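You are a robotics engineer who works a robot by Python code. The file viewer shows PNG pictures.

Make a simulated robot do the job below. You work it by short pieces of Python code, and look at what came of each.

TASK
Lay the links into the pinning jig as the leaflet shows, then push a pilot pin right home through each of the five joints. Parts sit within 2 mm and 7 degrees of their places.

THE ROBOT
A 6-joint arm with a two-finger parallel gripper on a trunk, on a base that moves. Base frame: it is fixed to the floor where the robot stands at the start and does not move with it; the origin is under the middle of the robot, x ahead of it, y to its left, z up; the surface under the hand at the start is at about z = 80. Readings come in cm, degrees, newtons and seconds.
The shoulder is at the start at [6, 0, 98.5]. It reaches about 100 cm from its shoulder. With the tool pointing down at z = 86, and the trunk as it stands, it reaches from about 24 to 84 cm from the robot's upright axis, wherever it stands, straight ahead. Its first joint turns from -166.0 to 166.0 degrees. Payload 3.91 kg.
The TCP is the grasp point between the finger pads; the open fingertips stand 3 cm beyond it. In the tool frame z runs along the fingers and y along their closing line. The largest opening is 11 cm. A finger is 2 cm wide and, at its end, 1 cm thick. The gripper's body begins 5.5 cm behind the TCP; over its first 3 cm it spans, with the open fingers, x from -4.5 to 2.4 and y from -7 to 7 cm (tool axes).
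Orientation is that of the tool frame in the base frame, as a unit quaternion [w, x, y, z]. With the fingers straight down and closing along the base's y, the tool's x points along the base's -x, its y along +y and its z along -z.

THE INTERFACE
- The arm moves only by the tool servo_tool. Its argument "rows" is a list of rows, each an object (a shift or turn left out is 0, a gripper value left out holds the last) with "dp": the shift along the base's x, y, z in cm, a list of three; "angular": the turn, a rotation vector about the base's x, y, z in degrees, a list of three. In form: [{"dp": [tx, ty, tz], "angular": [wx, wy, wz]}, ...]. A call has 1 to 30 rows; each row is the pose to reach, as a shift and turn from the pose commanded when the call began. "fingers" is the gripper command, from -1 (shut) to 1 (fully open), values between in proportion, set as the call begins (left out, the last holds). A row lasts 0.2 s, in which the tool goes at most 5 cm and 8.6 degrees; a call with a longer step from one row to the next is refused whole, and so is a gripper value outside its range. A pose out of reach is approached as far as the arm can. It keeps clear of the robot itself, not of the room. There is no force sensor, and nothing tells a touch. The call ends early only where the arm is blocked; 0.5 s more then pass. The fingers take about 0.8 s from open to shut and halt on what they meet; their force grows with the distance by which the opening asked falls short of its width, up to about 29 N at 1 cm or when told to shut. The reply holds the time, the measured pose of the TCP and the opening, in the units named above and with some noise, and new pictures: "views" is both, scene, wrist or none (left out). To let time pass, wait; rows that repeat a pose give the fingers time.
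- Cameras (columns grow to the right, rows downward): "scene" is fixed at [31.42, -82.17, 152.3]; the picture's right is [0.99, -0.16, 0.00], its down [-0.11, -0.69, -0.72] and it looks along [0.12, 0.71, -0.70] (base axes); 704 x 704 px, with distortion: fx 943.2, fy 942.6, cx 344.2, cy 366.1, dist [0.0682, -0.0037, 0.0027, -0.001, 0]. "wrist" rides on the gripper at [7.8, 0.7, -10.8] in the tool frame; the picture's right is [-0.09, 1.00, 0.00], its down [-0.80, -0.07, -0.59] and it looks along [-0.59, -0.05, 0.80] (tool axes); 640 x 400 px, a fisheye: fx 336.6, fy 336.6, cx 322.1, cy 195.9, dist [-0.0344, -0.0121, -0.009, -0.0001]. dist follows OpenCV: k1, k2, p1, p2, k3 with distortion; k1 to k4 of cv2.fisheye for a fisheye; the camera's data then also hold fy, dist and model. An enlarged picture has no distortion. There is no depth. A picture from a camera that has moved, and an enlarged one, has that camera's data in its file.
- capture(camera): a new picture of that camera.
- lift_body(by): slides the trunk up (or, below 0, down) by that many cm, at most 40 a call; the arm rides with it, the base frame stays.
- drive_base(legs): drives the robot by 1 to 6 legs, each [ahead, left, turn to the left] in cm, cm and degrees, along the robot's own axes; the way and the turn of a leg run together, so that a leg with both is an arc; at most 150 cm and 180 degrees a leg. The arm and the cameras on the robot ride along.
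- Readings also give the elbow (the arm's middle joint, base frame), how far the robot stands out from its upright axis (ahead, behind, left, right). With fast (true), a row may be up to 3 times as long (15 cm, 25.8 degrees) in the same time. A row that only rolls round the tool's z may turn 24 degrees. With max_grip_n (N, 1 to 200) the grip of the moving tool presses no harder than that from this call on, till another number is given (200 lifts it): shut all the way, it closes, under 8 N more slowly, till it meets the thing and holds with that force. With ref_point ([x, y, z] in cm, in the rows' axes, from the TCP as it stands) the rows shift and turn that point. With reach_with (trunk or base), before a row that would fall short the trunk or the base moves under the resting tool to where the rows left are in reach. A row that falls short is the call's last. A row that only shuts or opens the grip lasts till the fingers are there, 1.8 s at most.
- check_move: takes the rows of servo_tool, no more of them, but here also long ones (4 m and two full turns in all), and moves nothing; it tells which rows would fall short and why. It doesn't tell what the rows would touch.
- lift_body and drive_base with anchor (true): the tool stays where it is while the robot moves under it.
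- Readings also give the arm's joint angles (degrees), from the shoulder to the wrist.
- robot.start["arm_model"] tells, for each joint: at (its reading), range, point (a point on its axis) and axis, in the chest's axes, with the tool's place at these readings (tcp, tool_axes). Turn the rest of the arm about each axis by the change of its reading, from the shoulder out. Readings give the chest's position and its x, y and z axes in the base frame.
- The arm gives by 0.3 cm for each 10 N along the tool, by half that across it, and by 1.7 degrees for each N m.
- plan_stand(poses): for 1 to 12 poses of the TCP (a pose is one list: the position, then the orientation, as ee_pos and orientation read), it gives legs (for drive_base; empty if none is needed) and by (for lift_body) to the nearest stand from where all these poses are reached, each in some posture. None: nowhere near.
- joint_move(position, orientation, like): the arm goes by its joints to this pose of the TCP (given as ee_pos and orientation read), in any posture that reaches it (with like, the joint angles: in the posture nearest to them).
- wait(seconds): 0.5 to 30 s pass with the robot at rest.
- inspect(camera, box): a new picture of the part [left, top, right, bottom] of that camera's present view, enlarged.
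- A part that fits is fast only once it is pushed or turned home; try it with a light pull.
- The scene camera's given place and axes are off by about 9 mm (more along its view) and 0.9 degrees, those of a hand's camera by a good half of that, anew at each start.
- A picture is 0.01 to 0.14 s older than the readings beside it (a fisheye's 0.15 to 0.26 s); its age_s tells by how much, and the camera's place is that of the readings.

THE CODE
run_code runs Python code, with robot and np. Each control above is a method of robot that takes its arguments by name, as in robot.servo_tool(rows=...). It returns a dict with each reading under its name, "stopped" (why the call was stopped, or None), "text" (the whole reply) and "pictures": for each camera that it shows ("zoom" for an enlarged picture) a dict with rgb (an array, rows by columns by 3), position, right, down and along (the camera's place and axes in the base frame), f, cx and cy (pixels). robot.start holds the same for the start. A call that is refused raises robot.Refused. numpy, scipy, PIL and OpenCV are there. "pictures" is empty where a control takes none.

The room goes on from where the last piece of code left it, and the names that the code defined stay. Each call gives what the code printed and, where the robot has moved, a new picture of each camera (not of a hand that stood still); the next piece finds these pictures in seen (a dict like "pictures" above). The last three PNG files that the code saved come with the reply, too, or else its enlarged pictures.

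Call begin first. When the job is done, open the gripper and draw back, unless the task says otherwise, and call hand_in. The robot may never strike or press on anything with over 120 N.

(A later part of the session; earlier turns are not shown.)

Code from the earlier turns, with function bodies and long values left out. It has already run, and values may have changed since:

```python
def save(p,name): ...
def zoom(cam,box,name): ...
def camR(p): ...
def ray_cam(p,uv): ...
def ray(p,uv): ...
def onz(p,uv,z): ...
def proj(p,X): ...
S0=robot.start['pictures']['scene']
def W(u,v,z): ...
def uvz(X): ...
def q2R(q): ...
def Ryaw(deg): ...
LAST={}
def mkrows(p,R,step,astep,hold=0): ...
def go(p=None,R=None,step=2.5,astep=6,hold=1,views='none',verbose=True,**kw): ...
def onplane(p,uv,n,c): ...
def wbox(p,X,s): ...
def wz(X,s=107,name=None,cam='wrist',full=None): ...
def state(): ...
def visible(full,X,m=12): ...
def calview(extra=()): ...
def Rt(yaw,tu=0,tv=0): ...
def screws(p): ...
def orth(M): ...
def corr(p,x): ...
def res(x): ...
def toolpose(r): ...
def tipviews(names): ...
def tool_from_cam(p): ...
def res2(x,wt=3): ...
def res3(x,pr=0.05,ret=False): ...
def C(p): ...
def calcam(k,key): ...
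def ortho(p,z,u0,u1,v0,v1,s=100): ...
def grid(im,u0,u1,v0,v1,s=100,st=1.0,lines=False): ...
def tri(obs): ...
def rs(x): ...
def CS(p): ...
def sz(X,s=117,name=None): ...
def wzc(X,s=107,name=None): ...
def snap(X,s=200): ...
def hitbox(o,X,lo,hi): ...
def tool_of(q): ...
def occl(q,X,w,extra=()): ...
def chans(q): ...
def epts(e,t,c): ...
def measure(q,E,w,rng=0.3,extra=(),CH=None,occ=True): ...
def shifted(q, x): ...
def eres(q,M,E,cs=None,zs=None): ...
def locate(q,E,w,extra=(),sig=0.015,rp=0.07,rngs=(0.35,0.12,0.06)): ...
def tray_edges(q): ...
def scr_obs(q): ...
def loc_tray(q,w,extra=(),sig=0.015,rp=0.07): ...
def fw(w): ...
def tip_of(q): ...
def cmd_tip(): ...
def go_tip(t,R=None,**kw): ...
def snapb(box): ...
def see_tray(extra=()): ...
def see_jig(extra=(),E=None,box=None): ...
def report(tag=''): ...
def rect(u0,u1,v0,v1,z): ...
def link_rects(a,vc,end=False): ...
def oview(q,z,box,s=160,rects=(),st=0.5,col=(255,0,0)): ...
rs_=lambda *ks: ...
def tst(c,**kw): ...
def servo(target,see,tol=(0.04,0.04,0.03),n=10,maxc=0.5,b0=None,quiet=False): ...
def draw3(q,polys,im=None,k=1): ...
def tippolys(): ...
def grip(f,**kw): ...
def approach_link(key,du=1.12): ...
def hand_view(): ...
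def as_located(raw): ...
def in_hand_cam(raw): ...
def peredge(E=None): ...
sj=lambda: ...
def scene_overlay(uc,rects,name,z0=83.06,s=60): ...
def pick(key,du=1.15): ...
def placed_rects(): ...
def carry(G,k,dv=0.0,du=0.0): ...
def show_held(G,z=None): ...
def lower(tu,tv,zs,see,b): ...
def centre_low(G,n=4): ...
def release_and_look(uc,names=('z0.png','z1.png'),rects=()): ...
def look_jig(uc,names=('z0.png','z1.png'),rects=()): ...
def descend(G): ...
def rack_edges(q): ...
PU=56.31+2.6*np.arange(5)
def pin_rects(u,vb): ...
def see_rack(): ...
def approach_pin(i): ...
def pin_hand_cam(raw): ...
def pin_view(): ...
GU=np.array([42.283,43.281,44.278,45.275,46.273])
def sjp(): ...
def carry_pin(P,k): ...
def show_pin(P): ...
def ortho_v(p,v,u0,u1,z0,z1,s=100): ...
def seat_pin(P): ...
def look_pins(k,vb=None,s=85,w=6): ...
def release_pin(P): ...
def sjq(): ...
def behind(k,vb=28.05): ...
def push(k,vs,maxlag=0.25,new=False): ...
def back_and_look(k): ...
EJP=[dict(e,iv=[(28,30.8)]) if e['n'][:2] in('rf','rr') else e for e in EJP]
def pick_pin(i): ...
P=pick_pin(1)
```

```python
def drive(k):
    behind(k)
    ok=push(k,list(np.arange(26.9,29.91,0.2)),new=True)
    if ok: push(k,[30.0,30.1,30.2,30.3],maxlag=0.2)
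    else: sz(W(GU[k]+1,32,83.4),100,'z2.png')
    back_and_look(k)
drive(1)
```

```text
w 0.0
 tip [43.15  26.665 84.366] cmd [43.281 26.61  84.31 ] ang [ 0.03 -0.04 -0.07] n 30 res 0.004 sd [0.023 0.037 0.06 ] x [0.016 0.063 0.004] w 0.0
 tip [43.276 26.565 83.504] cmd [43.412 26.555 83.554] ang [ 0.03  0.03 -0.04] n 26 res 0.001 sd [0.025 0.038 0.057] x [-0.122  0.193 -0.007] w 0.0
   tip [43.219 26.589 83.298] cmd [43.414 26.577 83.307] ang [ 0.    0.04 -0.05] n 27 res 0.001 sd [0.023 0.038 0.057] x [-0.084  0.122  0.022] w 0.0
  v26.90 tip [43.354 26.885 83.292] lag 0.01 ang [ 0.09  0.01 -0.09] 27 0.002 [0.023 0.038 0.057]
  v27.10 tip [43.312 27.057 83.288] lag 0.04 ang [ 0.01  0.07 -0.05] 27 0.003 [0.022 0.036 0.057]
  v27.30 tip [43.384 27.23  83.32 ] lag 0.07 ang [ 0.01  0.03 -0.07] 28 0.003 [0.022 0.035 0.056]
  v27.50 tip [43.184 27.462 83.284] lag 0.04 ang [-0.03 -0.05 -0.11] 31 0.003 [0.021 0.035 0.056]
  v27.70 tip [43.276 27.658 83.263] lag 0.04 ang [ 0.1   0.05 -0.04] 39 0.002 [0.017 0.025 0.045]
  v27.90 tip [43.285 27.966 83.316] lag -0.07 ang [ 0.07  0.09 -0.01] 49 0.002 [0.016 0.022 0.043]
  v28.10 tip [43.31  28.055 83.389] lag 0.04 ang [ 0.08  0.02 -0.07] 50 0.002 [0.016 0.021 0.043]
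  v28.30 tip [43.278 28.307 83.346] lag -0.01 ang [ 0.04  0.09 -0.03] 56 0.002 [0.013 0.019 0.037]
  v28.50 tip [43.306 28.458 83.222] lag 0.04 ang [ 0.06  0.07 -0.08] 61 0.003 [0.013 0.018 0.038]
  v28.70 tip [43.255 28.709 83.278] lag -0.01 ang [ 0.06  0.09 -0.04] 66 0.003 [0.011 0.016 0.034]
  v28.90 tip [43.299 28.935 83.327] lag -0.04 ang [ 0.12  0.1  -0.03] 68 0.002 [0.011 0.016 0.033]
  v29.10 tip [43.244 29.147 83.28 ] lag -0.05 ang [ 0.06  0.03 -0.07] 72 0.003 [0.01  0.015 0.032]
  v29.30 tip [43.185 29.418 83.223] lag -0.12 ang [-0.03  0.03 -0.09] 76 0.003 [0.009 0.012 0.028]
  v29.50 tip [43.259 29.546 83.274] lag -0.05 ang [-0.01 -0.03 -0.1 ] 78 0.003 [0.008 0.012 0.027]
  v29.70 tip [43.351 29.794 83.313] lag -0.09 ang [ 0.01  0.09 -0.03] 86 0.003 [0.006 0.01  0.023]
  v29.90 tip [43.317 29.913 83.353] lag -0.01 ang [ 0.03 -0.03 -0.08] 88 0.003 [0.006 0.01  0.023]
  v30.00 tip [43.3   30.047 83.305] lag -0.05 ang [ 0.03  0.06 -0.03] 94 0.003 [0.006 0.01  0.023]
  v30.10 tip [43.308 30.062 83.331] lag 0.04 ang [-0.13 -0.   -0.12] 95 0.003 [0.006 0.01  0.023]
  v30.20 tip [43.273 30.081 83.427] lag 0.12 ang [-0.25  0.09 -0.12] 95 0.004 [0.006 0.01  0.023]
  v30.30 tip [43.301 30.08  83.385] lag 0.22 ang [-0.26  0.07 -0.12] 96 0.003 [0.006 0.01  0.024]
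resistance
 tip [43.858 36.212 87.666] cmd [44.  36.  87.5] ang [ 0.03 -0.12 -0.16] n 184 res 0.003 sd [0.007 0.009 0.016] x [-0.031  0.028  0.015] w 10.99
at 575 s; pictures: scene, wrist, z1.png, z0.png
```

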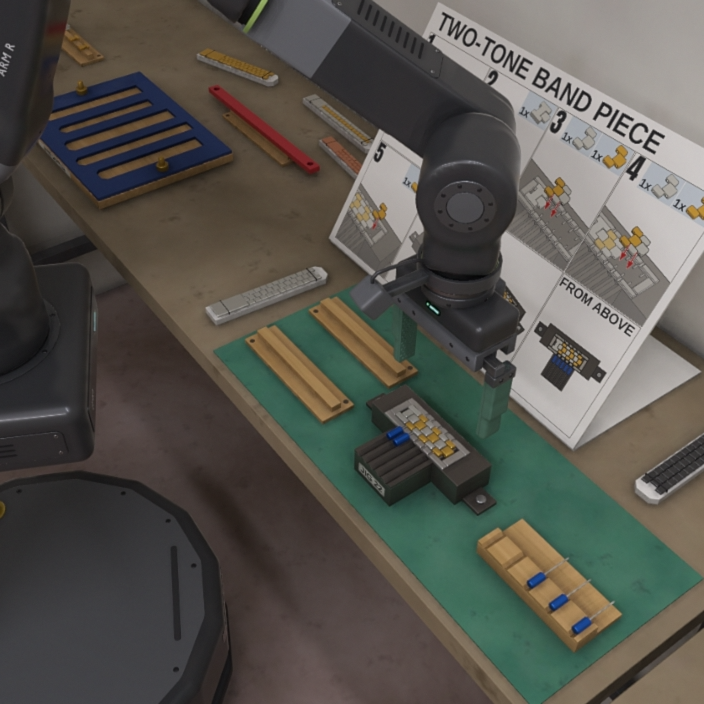

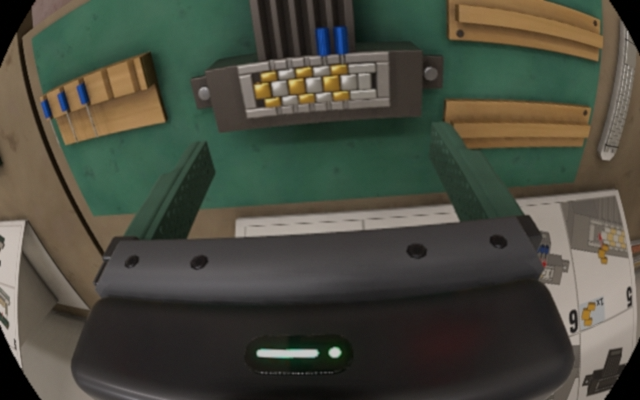

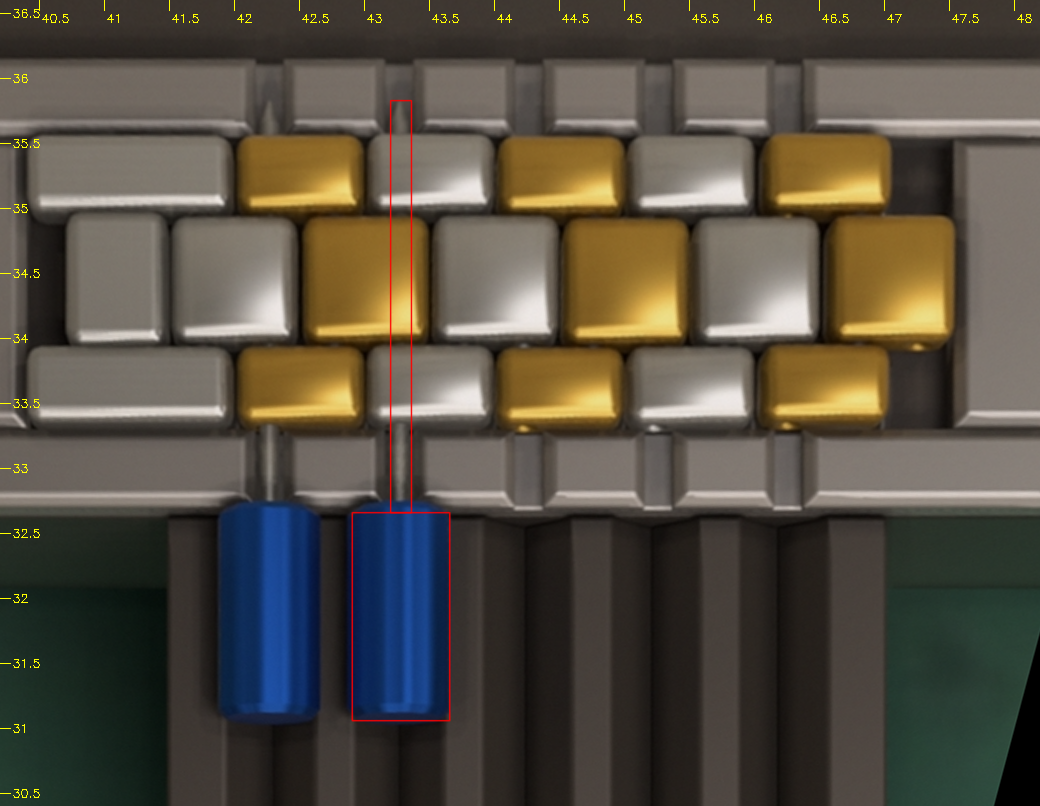

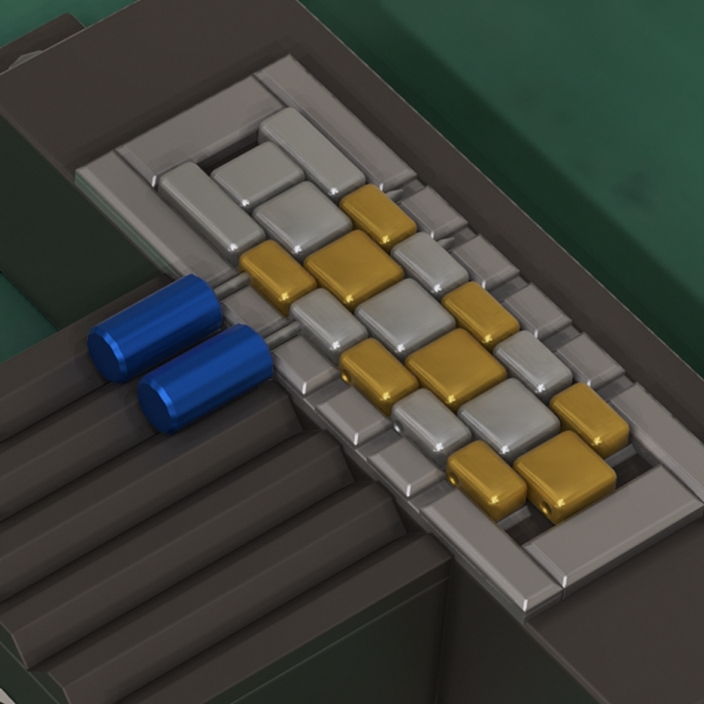

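```python
QS=[]
for t in ((44.5,30,85.5),(45.5,27.5,85.2)):
    go_tip(t,verbose=False); see_jig((),EJP,[170,20,490,240]); report(); QS.append(LAST['q'])
mv=uvz(onz(CS(S0),[[214,351],[538,703]],80.16)); print(mv)
EM=[dict(n='mat',ax='u',c=float(mv[:,1].mean()),z=80.14,iv=[(38,51)],ch='G',pol=1),
    dict(n='tr+u',ax='v',c=35.04,z=80.17,iv=[(28.7,32.2)],ch='G',pol=1),
    dict(n='tr-v',ax='u',c=28.42,z=80.17,iv=[(32,34.8)],ch='G',pol=-1)]
for rng in (0.35,0.06):
    Ms=[measure(q,EM,11,rng) for q in QS]
    for i,e in enumerate(EM):
        rr=[eres(q,M,EM)[M[:,0]==i] for q,M in zip(QS,Ms)]; print(e['n'],[(len(r),np.round(np.percentile(r,[10,50,90]),3)) for r in rr if len(r)])
        if sum(map(len,rr)): e['c']+=float(np.median(np.concatenate(rr)))
print([(e['n'],e['c']) for e in EM])
```

```text
tip [44.402 29.957 85.565] cmd [44.5 30.  85.5] ang [ 0.02 -0.14 -0.21] n 153 res 0.006 sd [0.005 0.009 0.016] x [-0.121 -0.016 -0.116] w 10.99
 tip [45.413 27.352 85.205] cmd [45.5 27.5 85.2] ang [ 0.01 -0.02 -0.19] n 121 res 0.006 sd [0.005 0.015 0.031] x [-0.036  0.097 -0.12 ] w 10.99
[[19.348 24.952 80.16 ]
 [68.837 25.373 80.16 ]]
mat [(32, array([-0.254, -0.25 , -0.244])), (32, array([-0.271, -0.266, -0.259]))]
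tr+u [(6, array([0.041, 0.042, 0.046])), (2, array([0.035, 0.037, 0.04 ]))]
tr-v [(5, array([-0.009, -0.008, -0.005])), (4, array([-0.006, -0.005, -0.002]))]
mat [(32, array([0.002, 0.006, 0.012])), (32, array([-0.015, -0.01 , -0.003]))]
tr+u [(7, array([-0.001,  0.001,  0.006])), (3, array([-0.007, -0.001, -0.001]))]
tr-v [(6, array([-0.004, -0.003,  0.001])), (5, array([-0.001,  0.   ,  0.003]))]
[('mat', 24.906856268411282), ('tr+u', 35.08182250495707), ('tr-v', 28.41385643111075)]
at 578 s; pictures: scene, wrist, 1414_zoom.png, 1417_zoom.png
```

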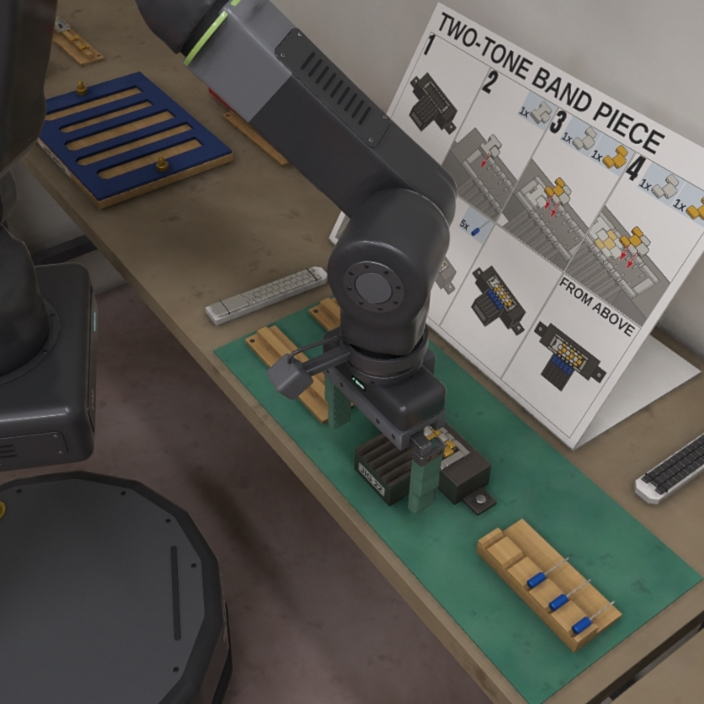

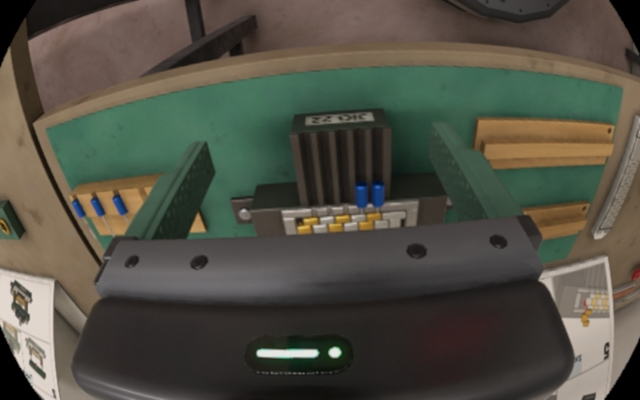

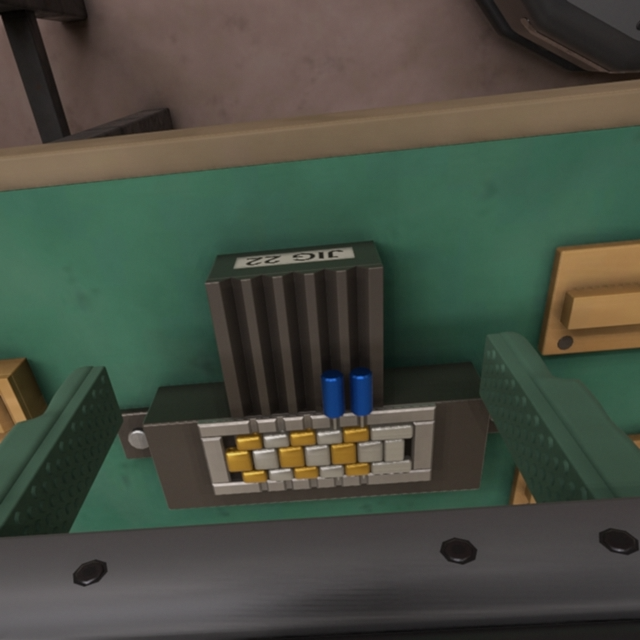

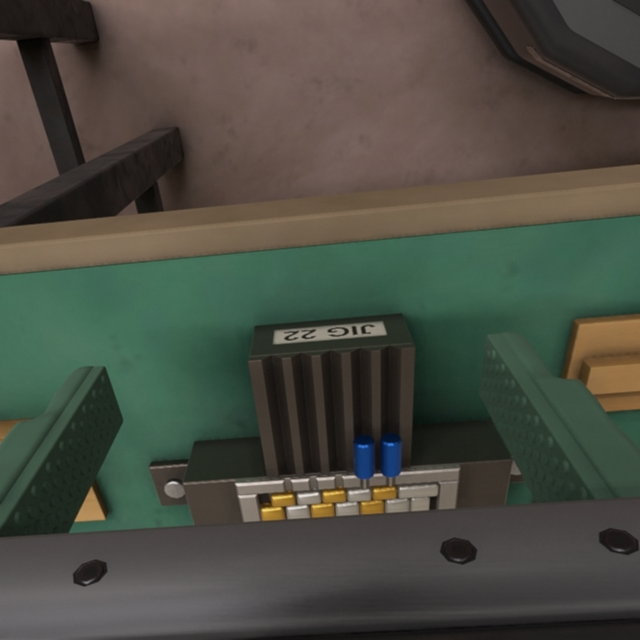

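```python
EJP=EJP+EM
P=pick_pin(2); carry_pin(P,2)
```

```text
w 1.67
 tip [61.454 32.24  83.003] cmd [61.51 32.38 83.05] ang [-0.   -0.1  -0.16] n 55 res 0.001 sd [0.008 0.009 0.017] x [-0.057 -0.036  0.066] w 1.67
 tip [61.437 32.491 82.383] cmd [61.566 32.52  82.397] ang [-0.01 -0.13 -0.15] n 54 res 0.001 sd [0.008 0.009 0.016] x [0.036 0.07  0.067] w 1.67
   tip [61.481 32.458 82.079] cmd [61.603 32.465 82.08 ] ang [-0.02 -0.07 -0.11] n 54 res 0.001 sd [0.008 0.009 0.016] x [0.016 0.205 0.035] w 1.67
w 0.69
 tip [61.51  32.419 82.065] cmd [61.603 32.465 82.08 ] ang [-0.12  0.17 -0.14] n 54 res 0.001 sd [0.008 0.009 0.016] x [-0.047 -0.061  0.027] w 0.69
 tip [44.189 29.319 84.341] cmd [44.278 29.239 84.285] ang [-0.14  0.18 -0.15] n 117 res 0.003 sd [0.006 0.007 0.018] x [-0.022 -0.073 -0.153] w 0.69
   tip [44.305 29.215 83.65 ] cmd [44.367 29.158 83.628] ang [-0.11  0.18 -0.16] n 103 res 0.002 sd [0.007 0.007 0.019] x [-0.027  0.075  0.021] w 0.69
at 596 s; pictures: scene, wrist, z2.png, z1.png, z0.png
```

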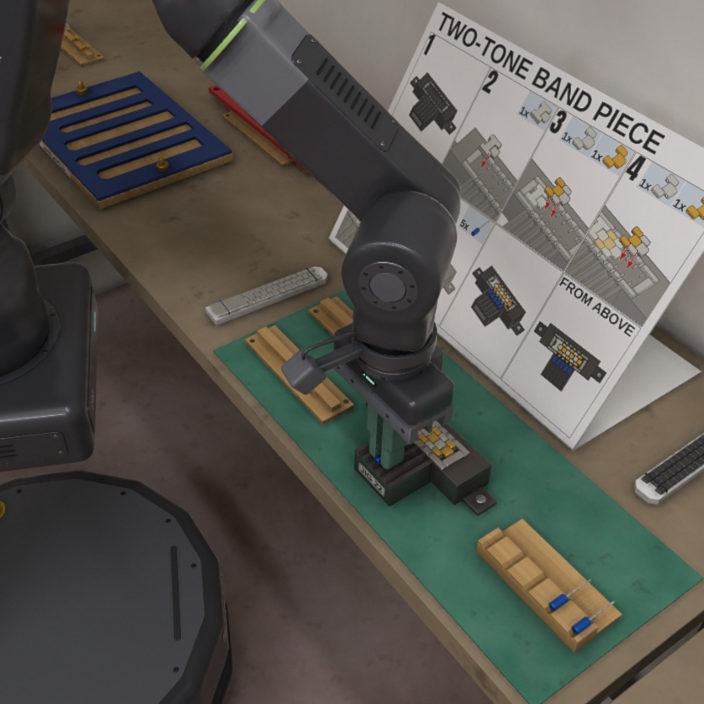

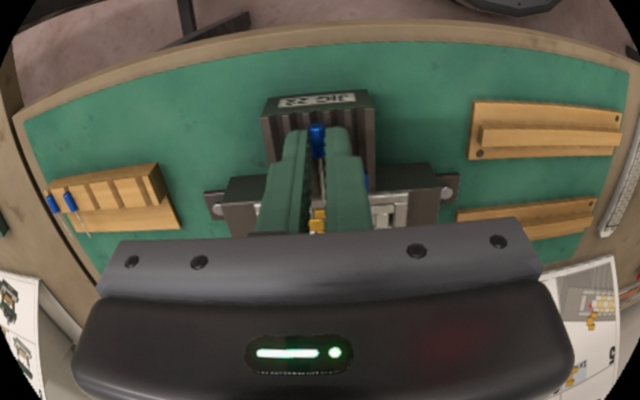

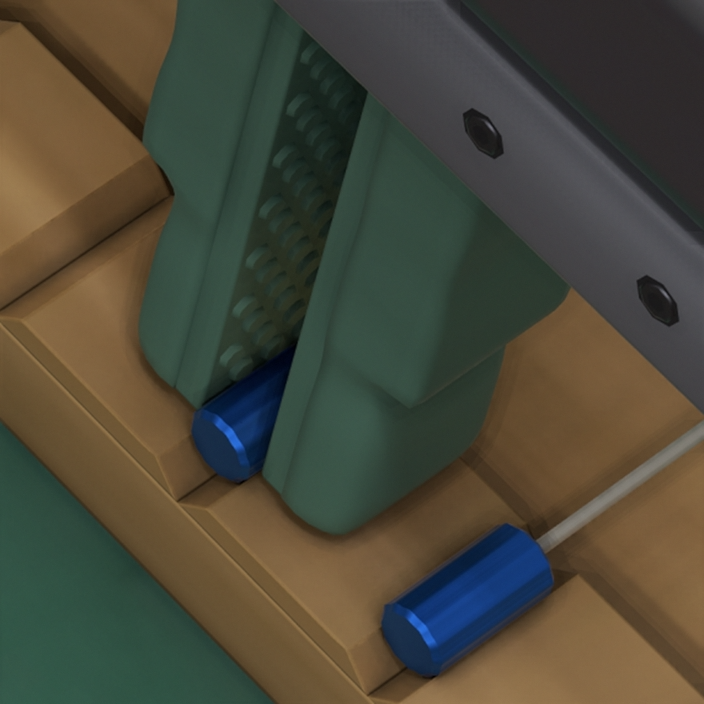

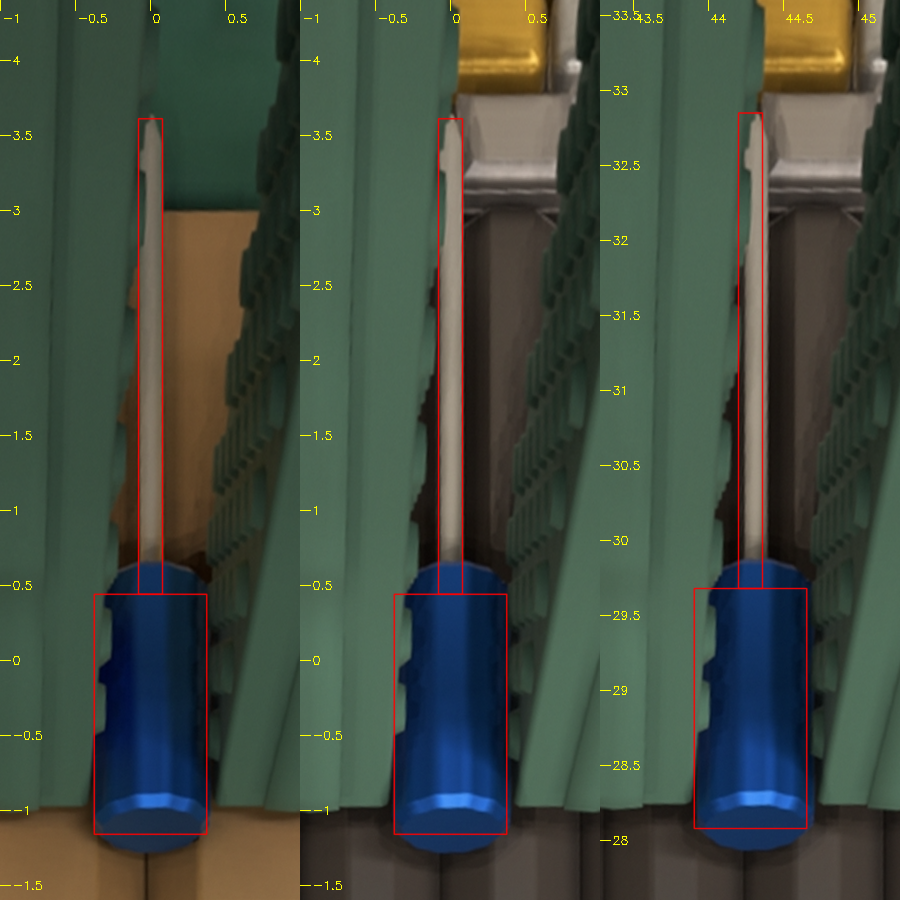

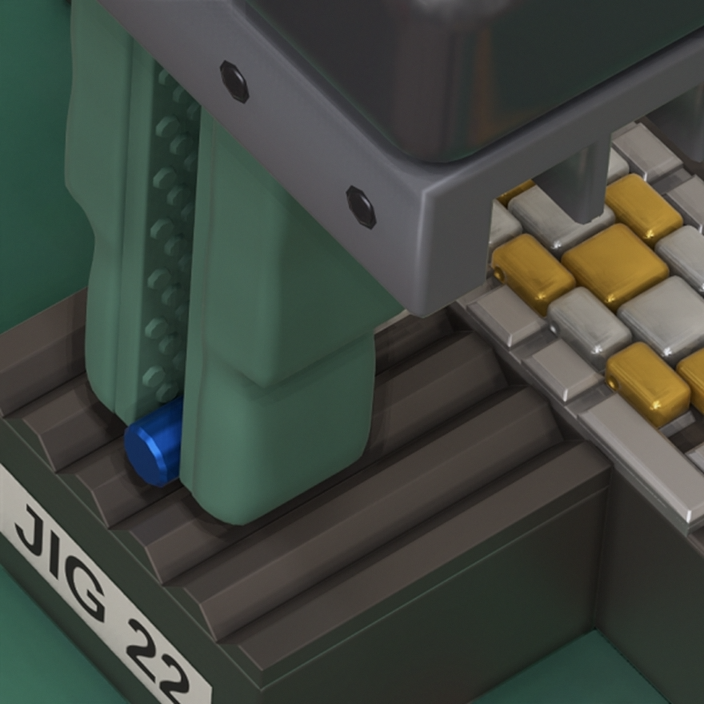

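```python
seat_pin(P); assert LAST['t'][2]<83.285-P['dz']+0.12; release_pin(P)
```

```text
z83.56 tip [44.265 29.238 83.581] cmd [44.351 29.171 83.529] ang [-0.12  0.12 -0.12] n 104 res 0.003 sd [0.007 0.007 0.019] x [ 0.052  0.038 -0.007] w 0.69
  z83.44 tip [44.246 29.24  83.444] cmd [44.359 29.171 83.409] ang [-0.04  0.16 -0.14] n 102 res 0.002 sd [0.007 0.007 0.018] x [-0.046  0.049  0.055] w 0.69
  z83.34 tip [44.289 29.204 83.372] cmd [44.374 29.171 83.309] ang [-0.13  0.08 -0.18] n 102 res 0.002 sd [0.007 0.007 0.018] x [ 0.024  0.051 -0.015] w 0.69
  z83.26 tip [44.309 29.185 83.246] cmd [44.369 29.185 83.229] ang [-0.07  0.19 -0.12] n 103 res 0.002 sd [0.007 0.007 0.018] x [-0.076 -0.024 -0.038] w 0.69
w 1.48
 tip [43.853 32.975 87.345] cmd [44.  33.  87.5] ang [-0.12  0.05 -0.04] n 238 res 0.007 sd [0.006 0.008 0.011] x [-0.083  0.063 -0.   ] w 11.0
at 605 s; pictures: scene, wrist, z1.png, z0.png
```

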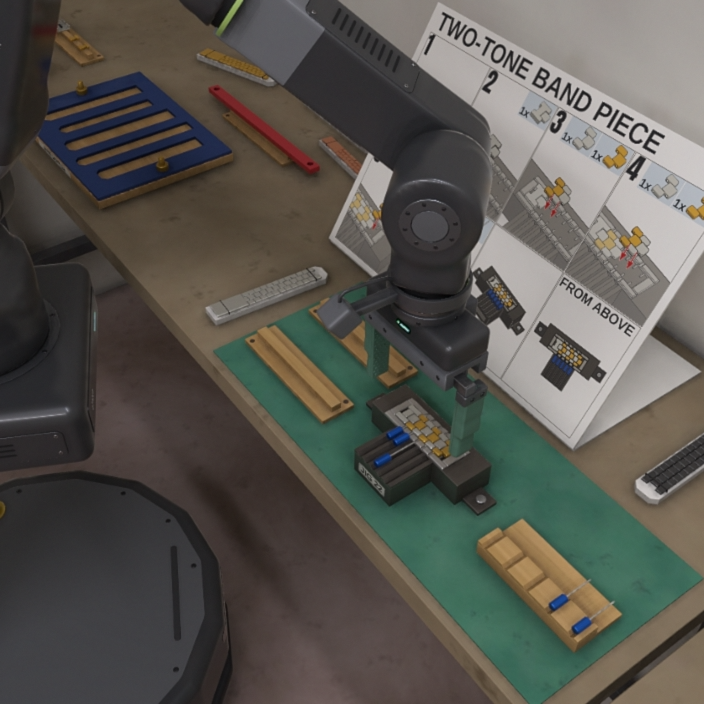

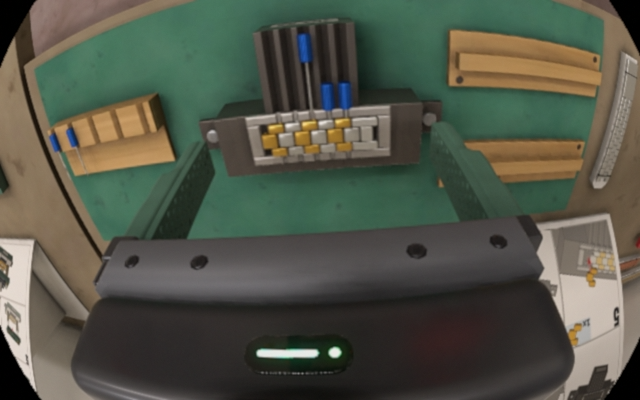

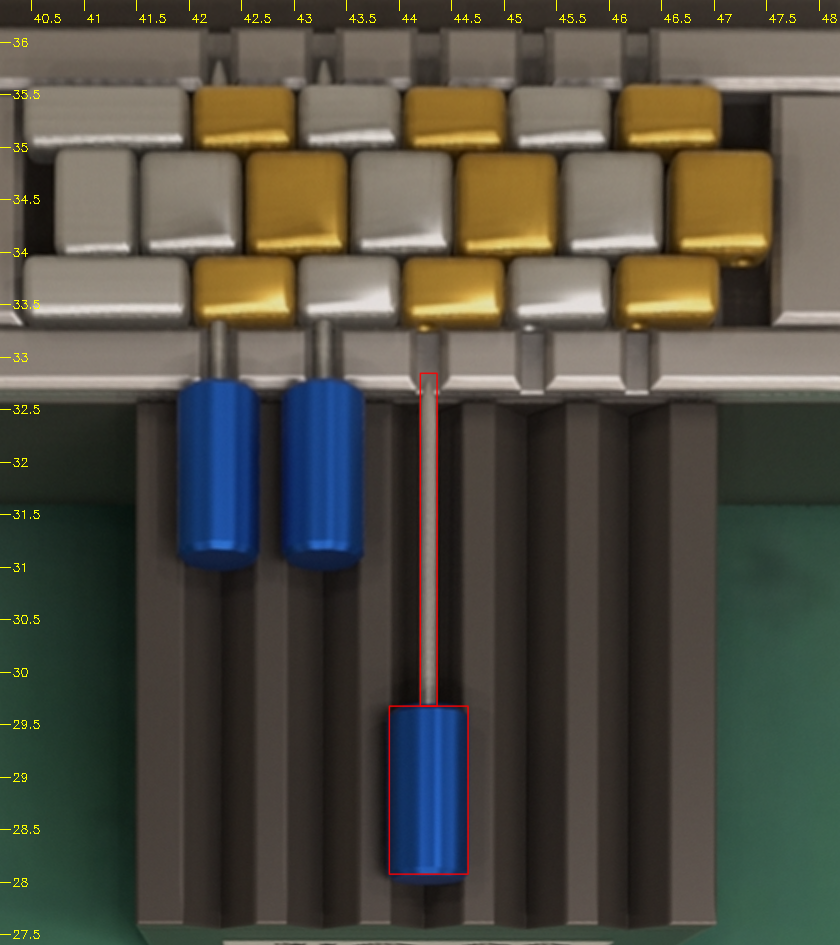

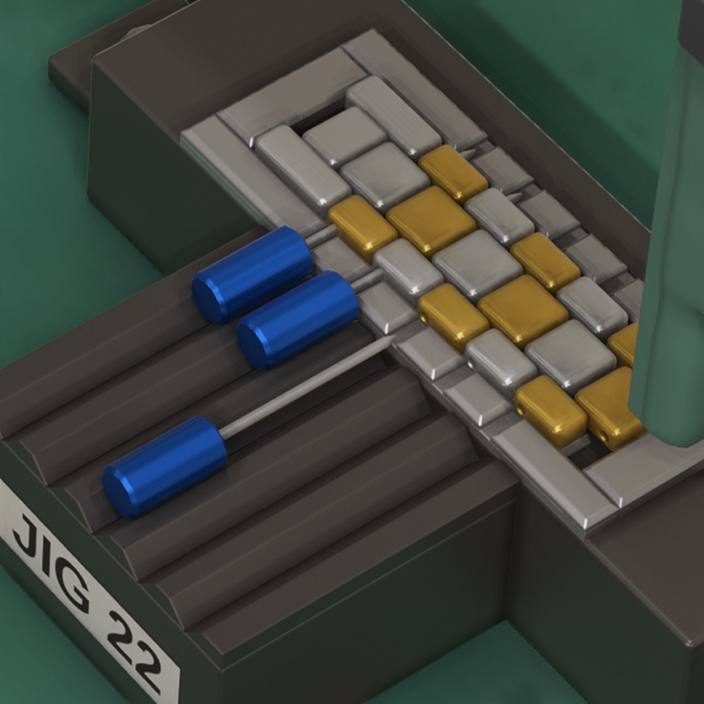

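```python
drive(2)
```

```text
w 0.01
 tip [44.301 26.719 84.262] cmd [44.278 26.61  84.31 ] ang [-0.03  0.07  0.17] n 72 res 0.003 sd [0.013 0.012 0.031] x [-0.004  0.111 -0.06 ] w 0.01
 tip [44.179 26.567 83.595] cmd [44.255 26.501 83.658] ang [-0.    0.09  0.16] n 68 res 0.002 sd [0.014 0.012 0.028] x [ 0.02   0.119 -0.17 ] w 0.01
   tip [44.285 26.601 83.336] cmd [44.305 26.523 83.365] ang [0.01 0.04 0.17] n 69 res 0.003 sd [0.013 0.012 0.029] x [-0.046  0.051 -0.031] w 0.01
  v26.90 tip [44.215 26.99  83.301] lag -0.09 ang [-0.    0.08  0.2 ] 69 0.002 [0.013 0.011 0.028]
  v27.10 tip [44.233 27.085 83.305] lag 0.02 ang [0.04 0.1  0.17] 72 0.002 [0.012 0.011 0.026]
  v27.30 tip [44.282 27.299 83.277] lag 0.00 ang [0.   0.07 0.16] 71 0.002 [0.012 0.011 0.027]
  v27.50 tip [44.324 27.482 83.352] lag 0.02 ang [-0.13  0.04  0.15] 75 0.002 [0.011 0.01  0.026]
  v27.70 tip [44.276 27.684 83.28 ] lag 0.02 ang [-0.07  0.07  0.14] 81 0.003 [0.011 0.01  0.025]
  v27.90 tip [44.208 27.847 83.302] lag 0.05 ang [-0.03  0.13  0.17] 83 0.003 [0.01  0.009 0.023]
  v28.10 tip [44.317 28.139 83.237] lag -0.04 ang [0.03 0.08 0.15] 92 0.002 [0.009 0.009 0.022]
  v28.30 tip [44.332 28.224 83.264] lag 0.08 ang [0.03 0.03 0.16] 92 0.002 [0.009 0.009 0.022]
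  v28.50 tip [44.261 28.457 83.384] lag 0.04 ang [0.05 0.13 0.17] 105 0.002 [0.008 0.008 0.02 ]
  v28.70 tip [44.261 28.684 83.345] lag 0.02 ang [0.03 0.02 0.13] 106 0.002 [0.007 0.007 0.019]
  v28.90 tip [44.284 28.79  83.356] lag 0.11 ang [0.   0.09 0.16] 109 0.002 [0.007 0.007 0.018]
  v29.10 tip [44.323 28.996 83.297] lag 0.10 ang [0.05 0.06 0.13] 110 0.002 [0.006 0.007 0.018]
  v29.30 tip [44.282 29.263 83.333] lag 0.04 ang [0.   0.09 0.17] 113 0.002 [0.006 0.007 0.017]
  v29.50 tip [44.218 29.443 83.216] lag 0.06 ang [ 0.   -0.03  0.12] 117 0.002 [0.006 0.006 0.017]
  v29.70 tip [44.17  29.653 83.293] lag 0.05 ang [0.03 0.01 0.14] 127 0.002 [0.005 0.006 0.016]
  v29.90 tip [44.21  29.814 83.319] lag 0.09 ang [0.04 0.12 0.16] 131 0.004 [0.005 0.006 0.016]
  v30.00 tip [44.244 29.972 83.366] lag 0.03 ang [0.01 0.03 0.15] 137 0.004 [0.004 0.006 0.016]
  v30.10 tip [44.204 29.991 83.385] lag 0.11 ang [0.01 0.03 0.14] 139 0.003 [0.004 0.006 0.016]
  v30.20 tip [44.234 30.063 83.335] lag 0.14 ang [-0.11  0.12  0.16] 137 0.004 [0.004 0.006 0.016]
  v30.30 tip [44.257 30.069 83.369] lag 0.23 ang [-0.33  0.12  0.14] 138 0.003 [0.004 0.006 0.016]
resistance
 tip [44.017 36.128 87.543] cmd [44.  36.  87.5] ang [ 0.05 -0.1   0.05] n 206 res 0.005 sd [0.007 0.01  0.015] x [ 0.018  0.089 -0.006] w 10.97
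at 644 s; pictures: scene, wrist, z1.png, z0.png
```

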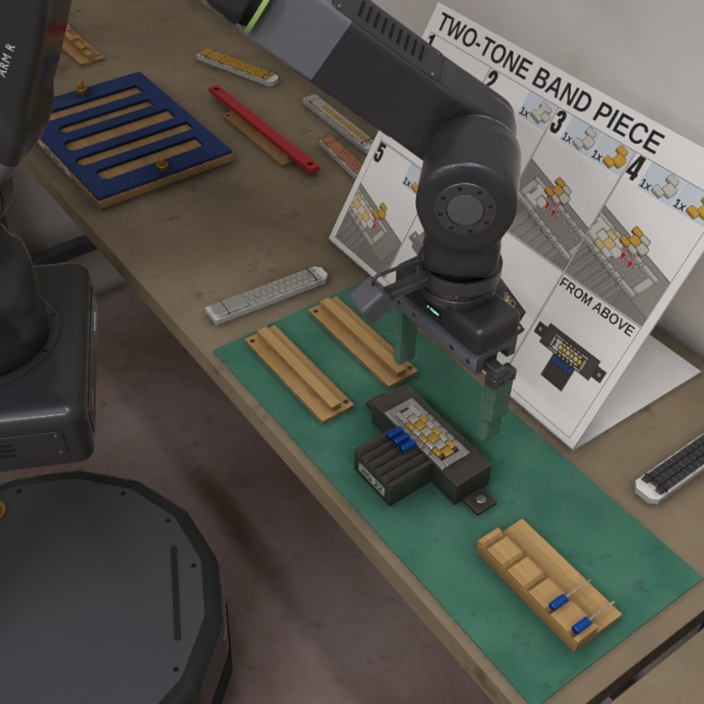

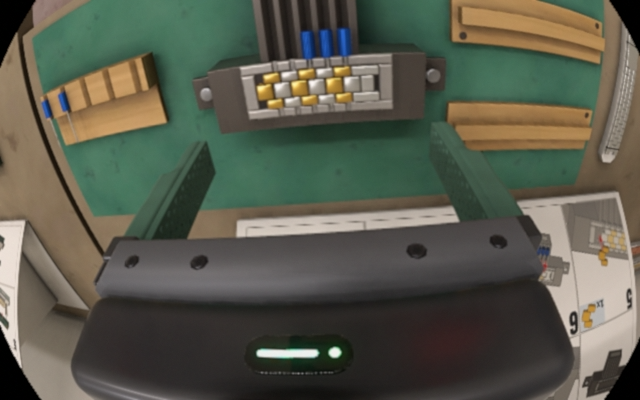

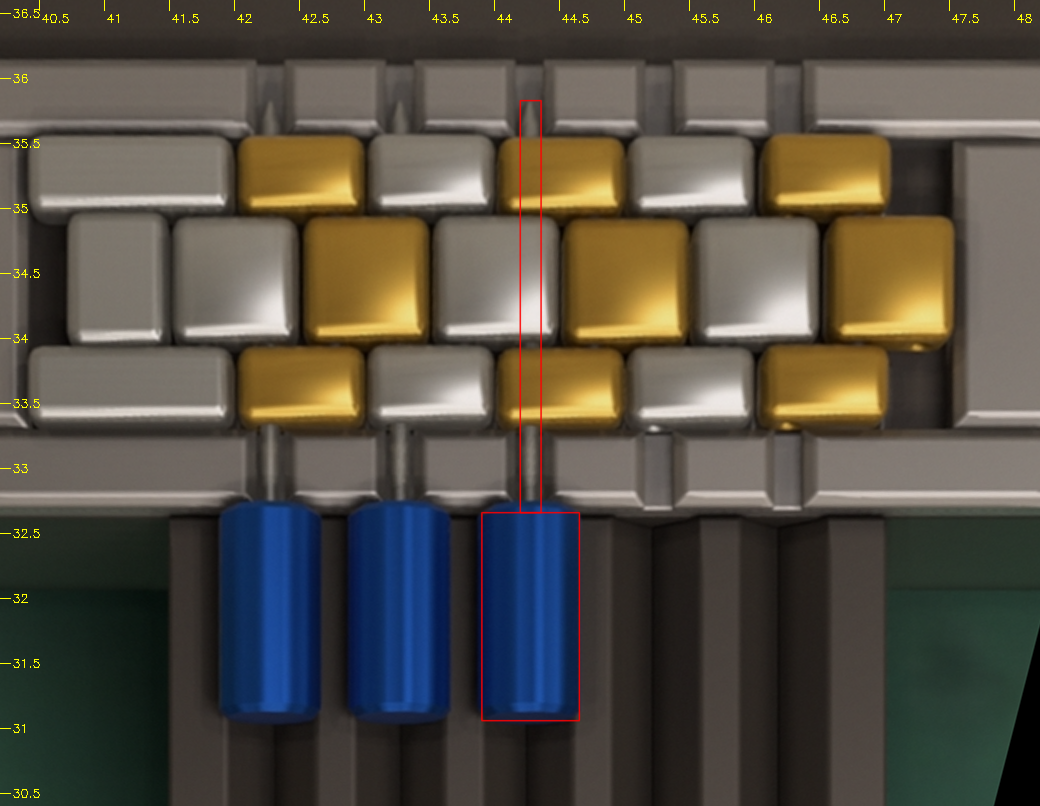

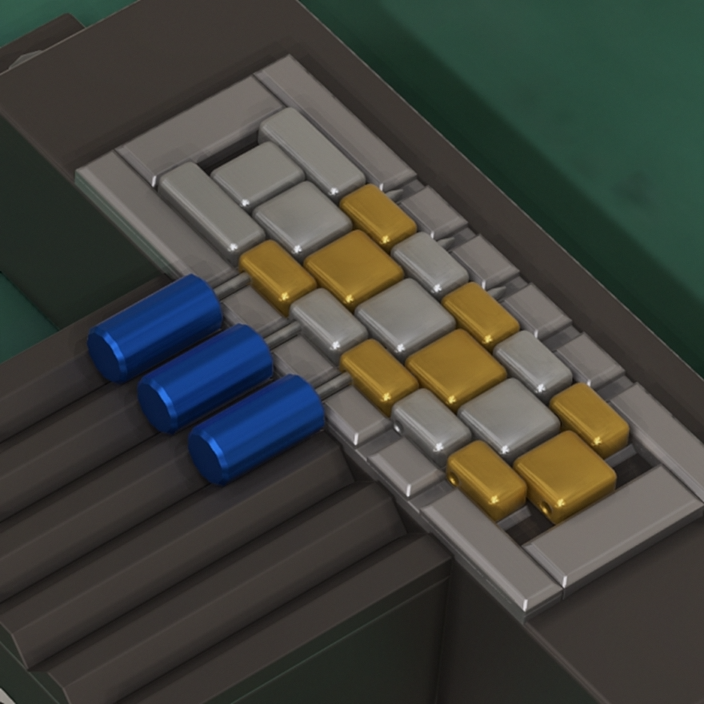

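```python
P=pick_pin(3); carry_pin(P,3)
```

```text
w 1.64
 tip [64.065 32.423 83.014] cmd [64.11 32.38 83.05] ang [0.1  0.23 0.13] n 54 res 0.002 sd [0.01 0.01 0.02] x [-0.081  0.076 -0.025] w 1.64
 tip [64.01  32.461 82.364] cmd [64.155 32.337 82.386] ang [0.07 0.17 0.17] n 54 res 0.003 sd [0.01  0.01  0.019] x [-0.019  0.038 -0.021] w 1.64
   tip [64.049 32.429 82.   ] cmd [64.205 32.297 82.079] ang [-0.06  0.15  0.1 ] n 53 res 0.001 sd [0.011 0.011 0.02 ] x [-0.107  0.085 -0.026] w 1.64
   tip [64.111 32.386 82.091] cmd [64.241 32.268 82.109] ang [-0.01  0.21  0.12] n 53 res 0.001 sd [0.011 0.011 0.02 ] x [-0.081 -0.034  0.128] w 1.64
w 0.7
 tip [64.092 32.394 82.033] cmd [64.241 32.268 82.109] ang [0.05 0.07 0.03] n 55 res 0.004 sd [0.01  0.01  0.019] x [ 0.021  0.029 -0.022] w 0.7
 tip [45.166 29.311 84.109] cmd [45.275 29.214 84.253] ang [0.04 0.01 0.1 ] n 113 res 0.002 sd [0.007 0.008 0.024] x [-0.123  0.01   0.007] w 0.7
   tip [45.245 29.132 83.628] cmd [45.384 29.117 83.797] ang [-0.05  0.08  0.1 ] n 103 res 0.002 sd [0.008 0.009 0.027] x [-0.07   0.123  0.04 ] w 0.7
   tip [45.35  29.175 83.641] cmd [45.401 29.166 83.812] ang [-0.04  0.08  0.09] n 102 res 0.002 sd [0.008 0.009 0.027] x [-0.05   0.049 -0.048] w 0.7
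   tip [45.28  29.216 83.744] cmd [45.367 29.183 83.818] ang [-0.01  0.03  0.09] n 105 res 0.002 sd [0.008 0.009 0.027] x [-0.042  0.023 -0.05 ] w 0.7
   tip [45.282 29.214 83.744] cmd [45.365 29.183 83.782] ang [-0.    0.03  0.08] n 104 res 0.002 sd [0.008 0.009 0.027] x [-0.041  0.02  -0.051] w 0.7
   tip [45.282 29.213 83.746] cmd [45.362 29.183 83.749] ang [-0.    0.03  0.09] n 103 res 0.002 sd [0.008 0.009 0.027] x [-0.04   0.019 -0.049] w 0.7
   tip [45.283 29.213 83.747] cmd [45.36  29.183 83.718] ang [-0.    0.02  0.08] n 104 res 0.002 sd [0.008 0.009 0.027] x [-0.04   0.019 -0.048] w 0.7
   tip [45.248 29.236 83.655] cmd [45.357 29.183 83.687] ang [0.03 0.03 0.09] n 104 res 0.002 sd [0.008 0.009 0.027] x [-0.076 -0.    -0.046] w 0.7
at 669 s; pictures: scene, wrist, z2.png, z1.png, z0.png
```

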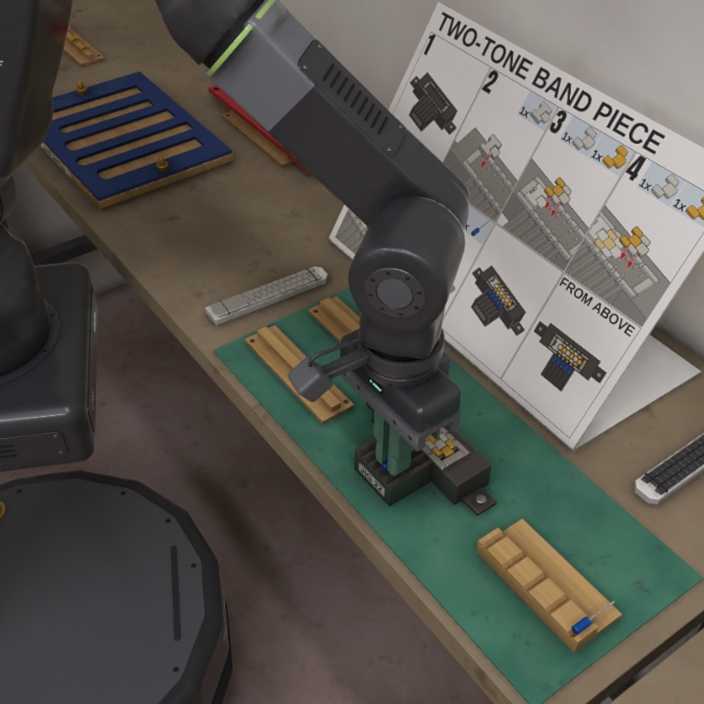

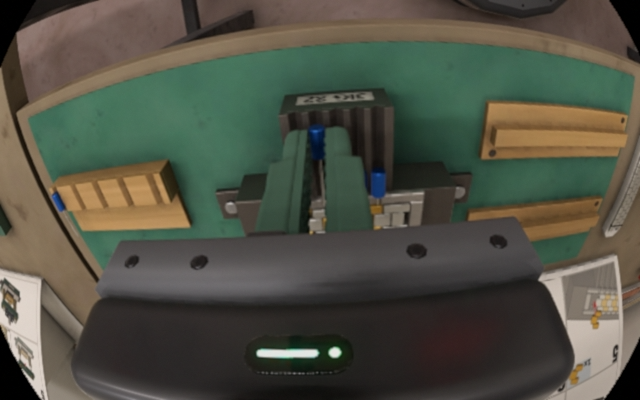

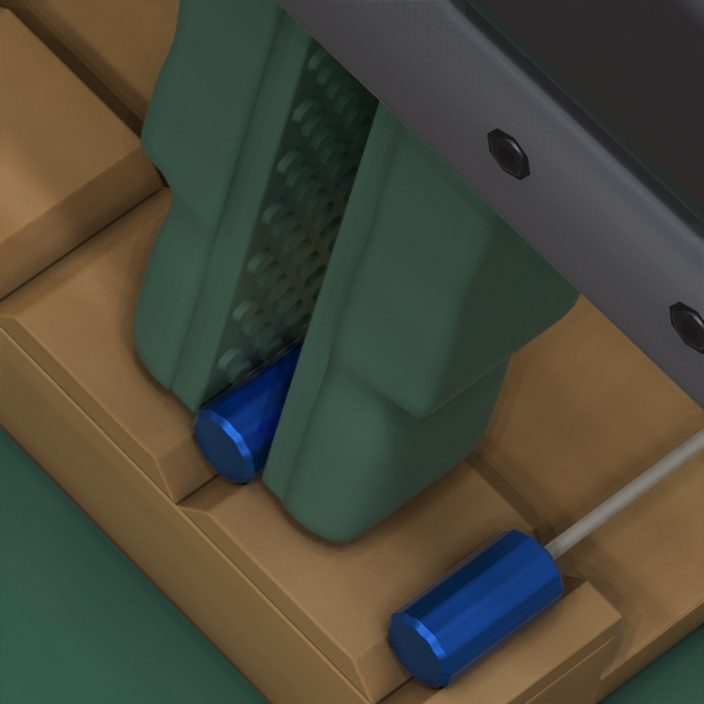

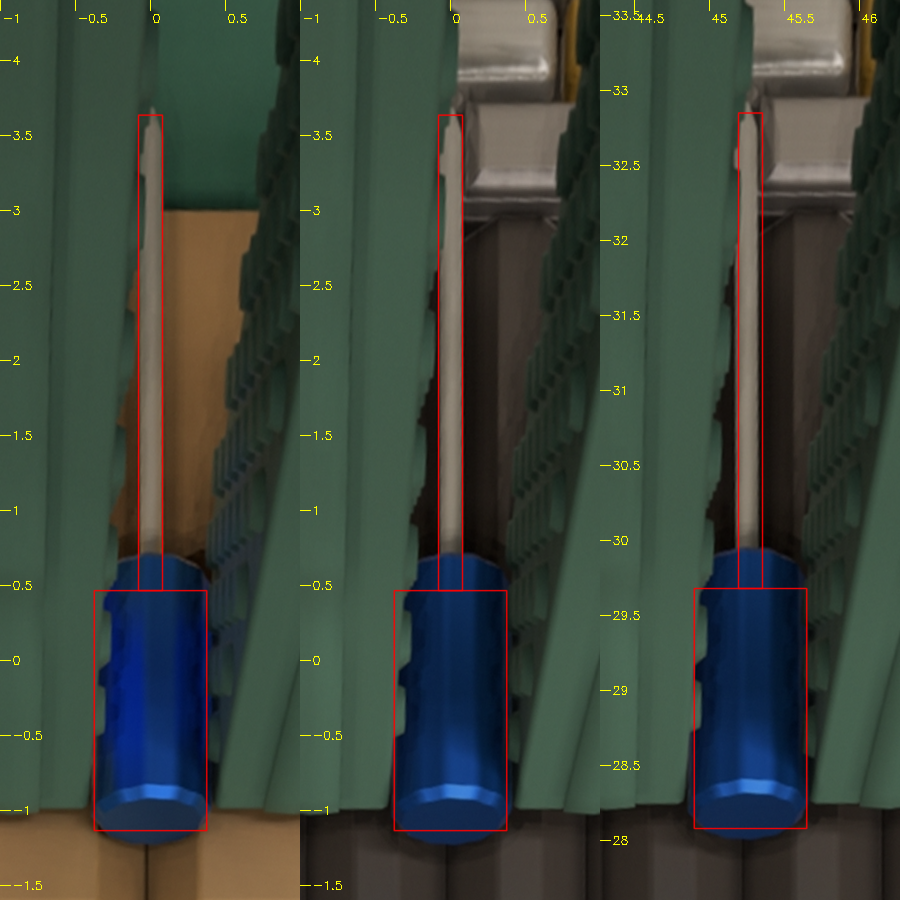

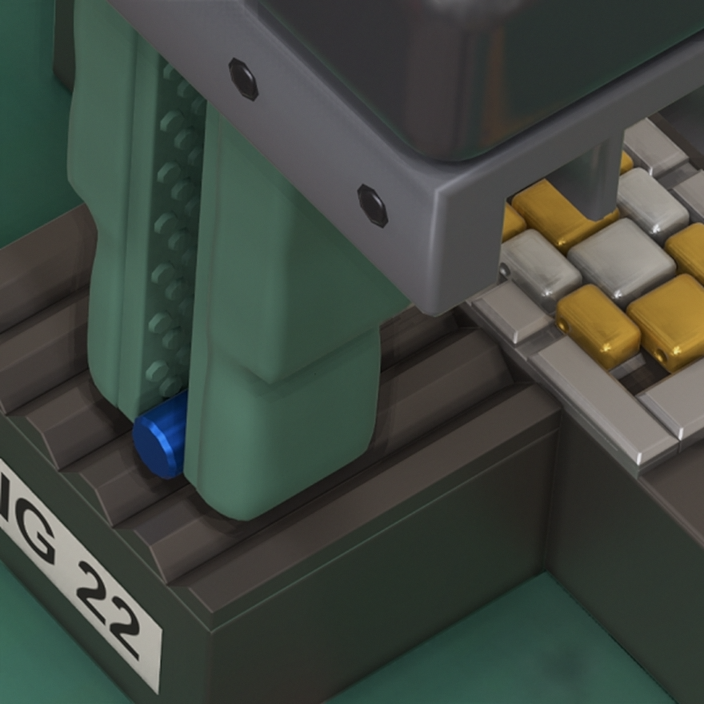

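```python
seat_pin(P); assert LAST['t'][2]<83.285-P['dz']+0.12; release_pin(P)
```

```text
z83.53 tip [45.351 29.282 83.462] cmd [45.366 29.176 83.567] ang [-0.11  0.08  0.11] n 101 res 0.002 sd [0.009 0.009 0.028] x [ 0.008  0.144 -0.008] w 0.7
  z83.41 tip [45.202 29.188 83.319] cmd [45.321 29.137 83.447] ang [0.04 0.08 0.07] n 104 res 0.002 sd [0.008 0.009 0.026] x [-0.008  0.099 -0.102] w 0.7
  z83.31 tip [45.25  29.176 83.207] cmd [45.354 29.148 83.347] ang [-0.01  0.07  0.12] n 100 res 0.002 sd [0.008 0.009 0.027] x [-0.131 -0.068  0.023] w 0.7
w 1.5
 tip [43.951 32.796 87.47 ] cmd [44.  33.  87.5] ang [ 0.08 -0.15  0.04] n 243 res 0.009 sd [0.006 0.008 0.011] x [ 0.065 -0.027  0.015] w 11.0
at 677 s; pictures: scene, wrist, z1.png, z0.png
```

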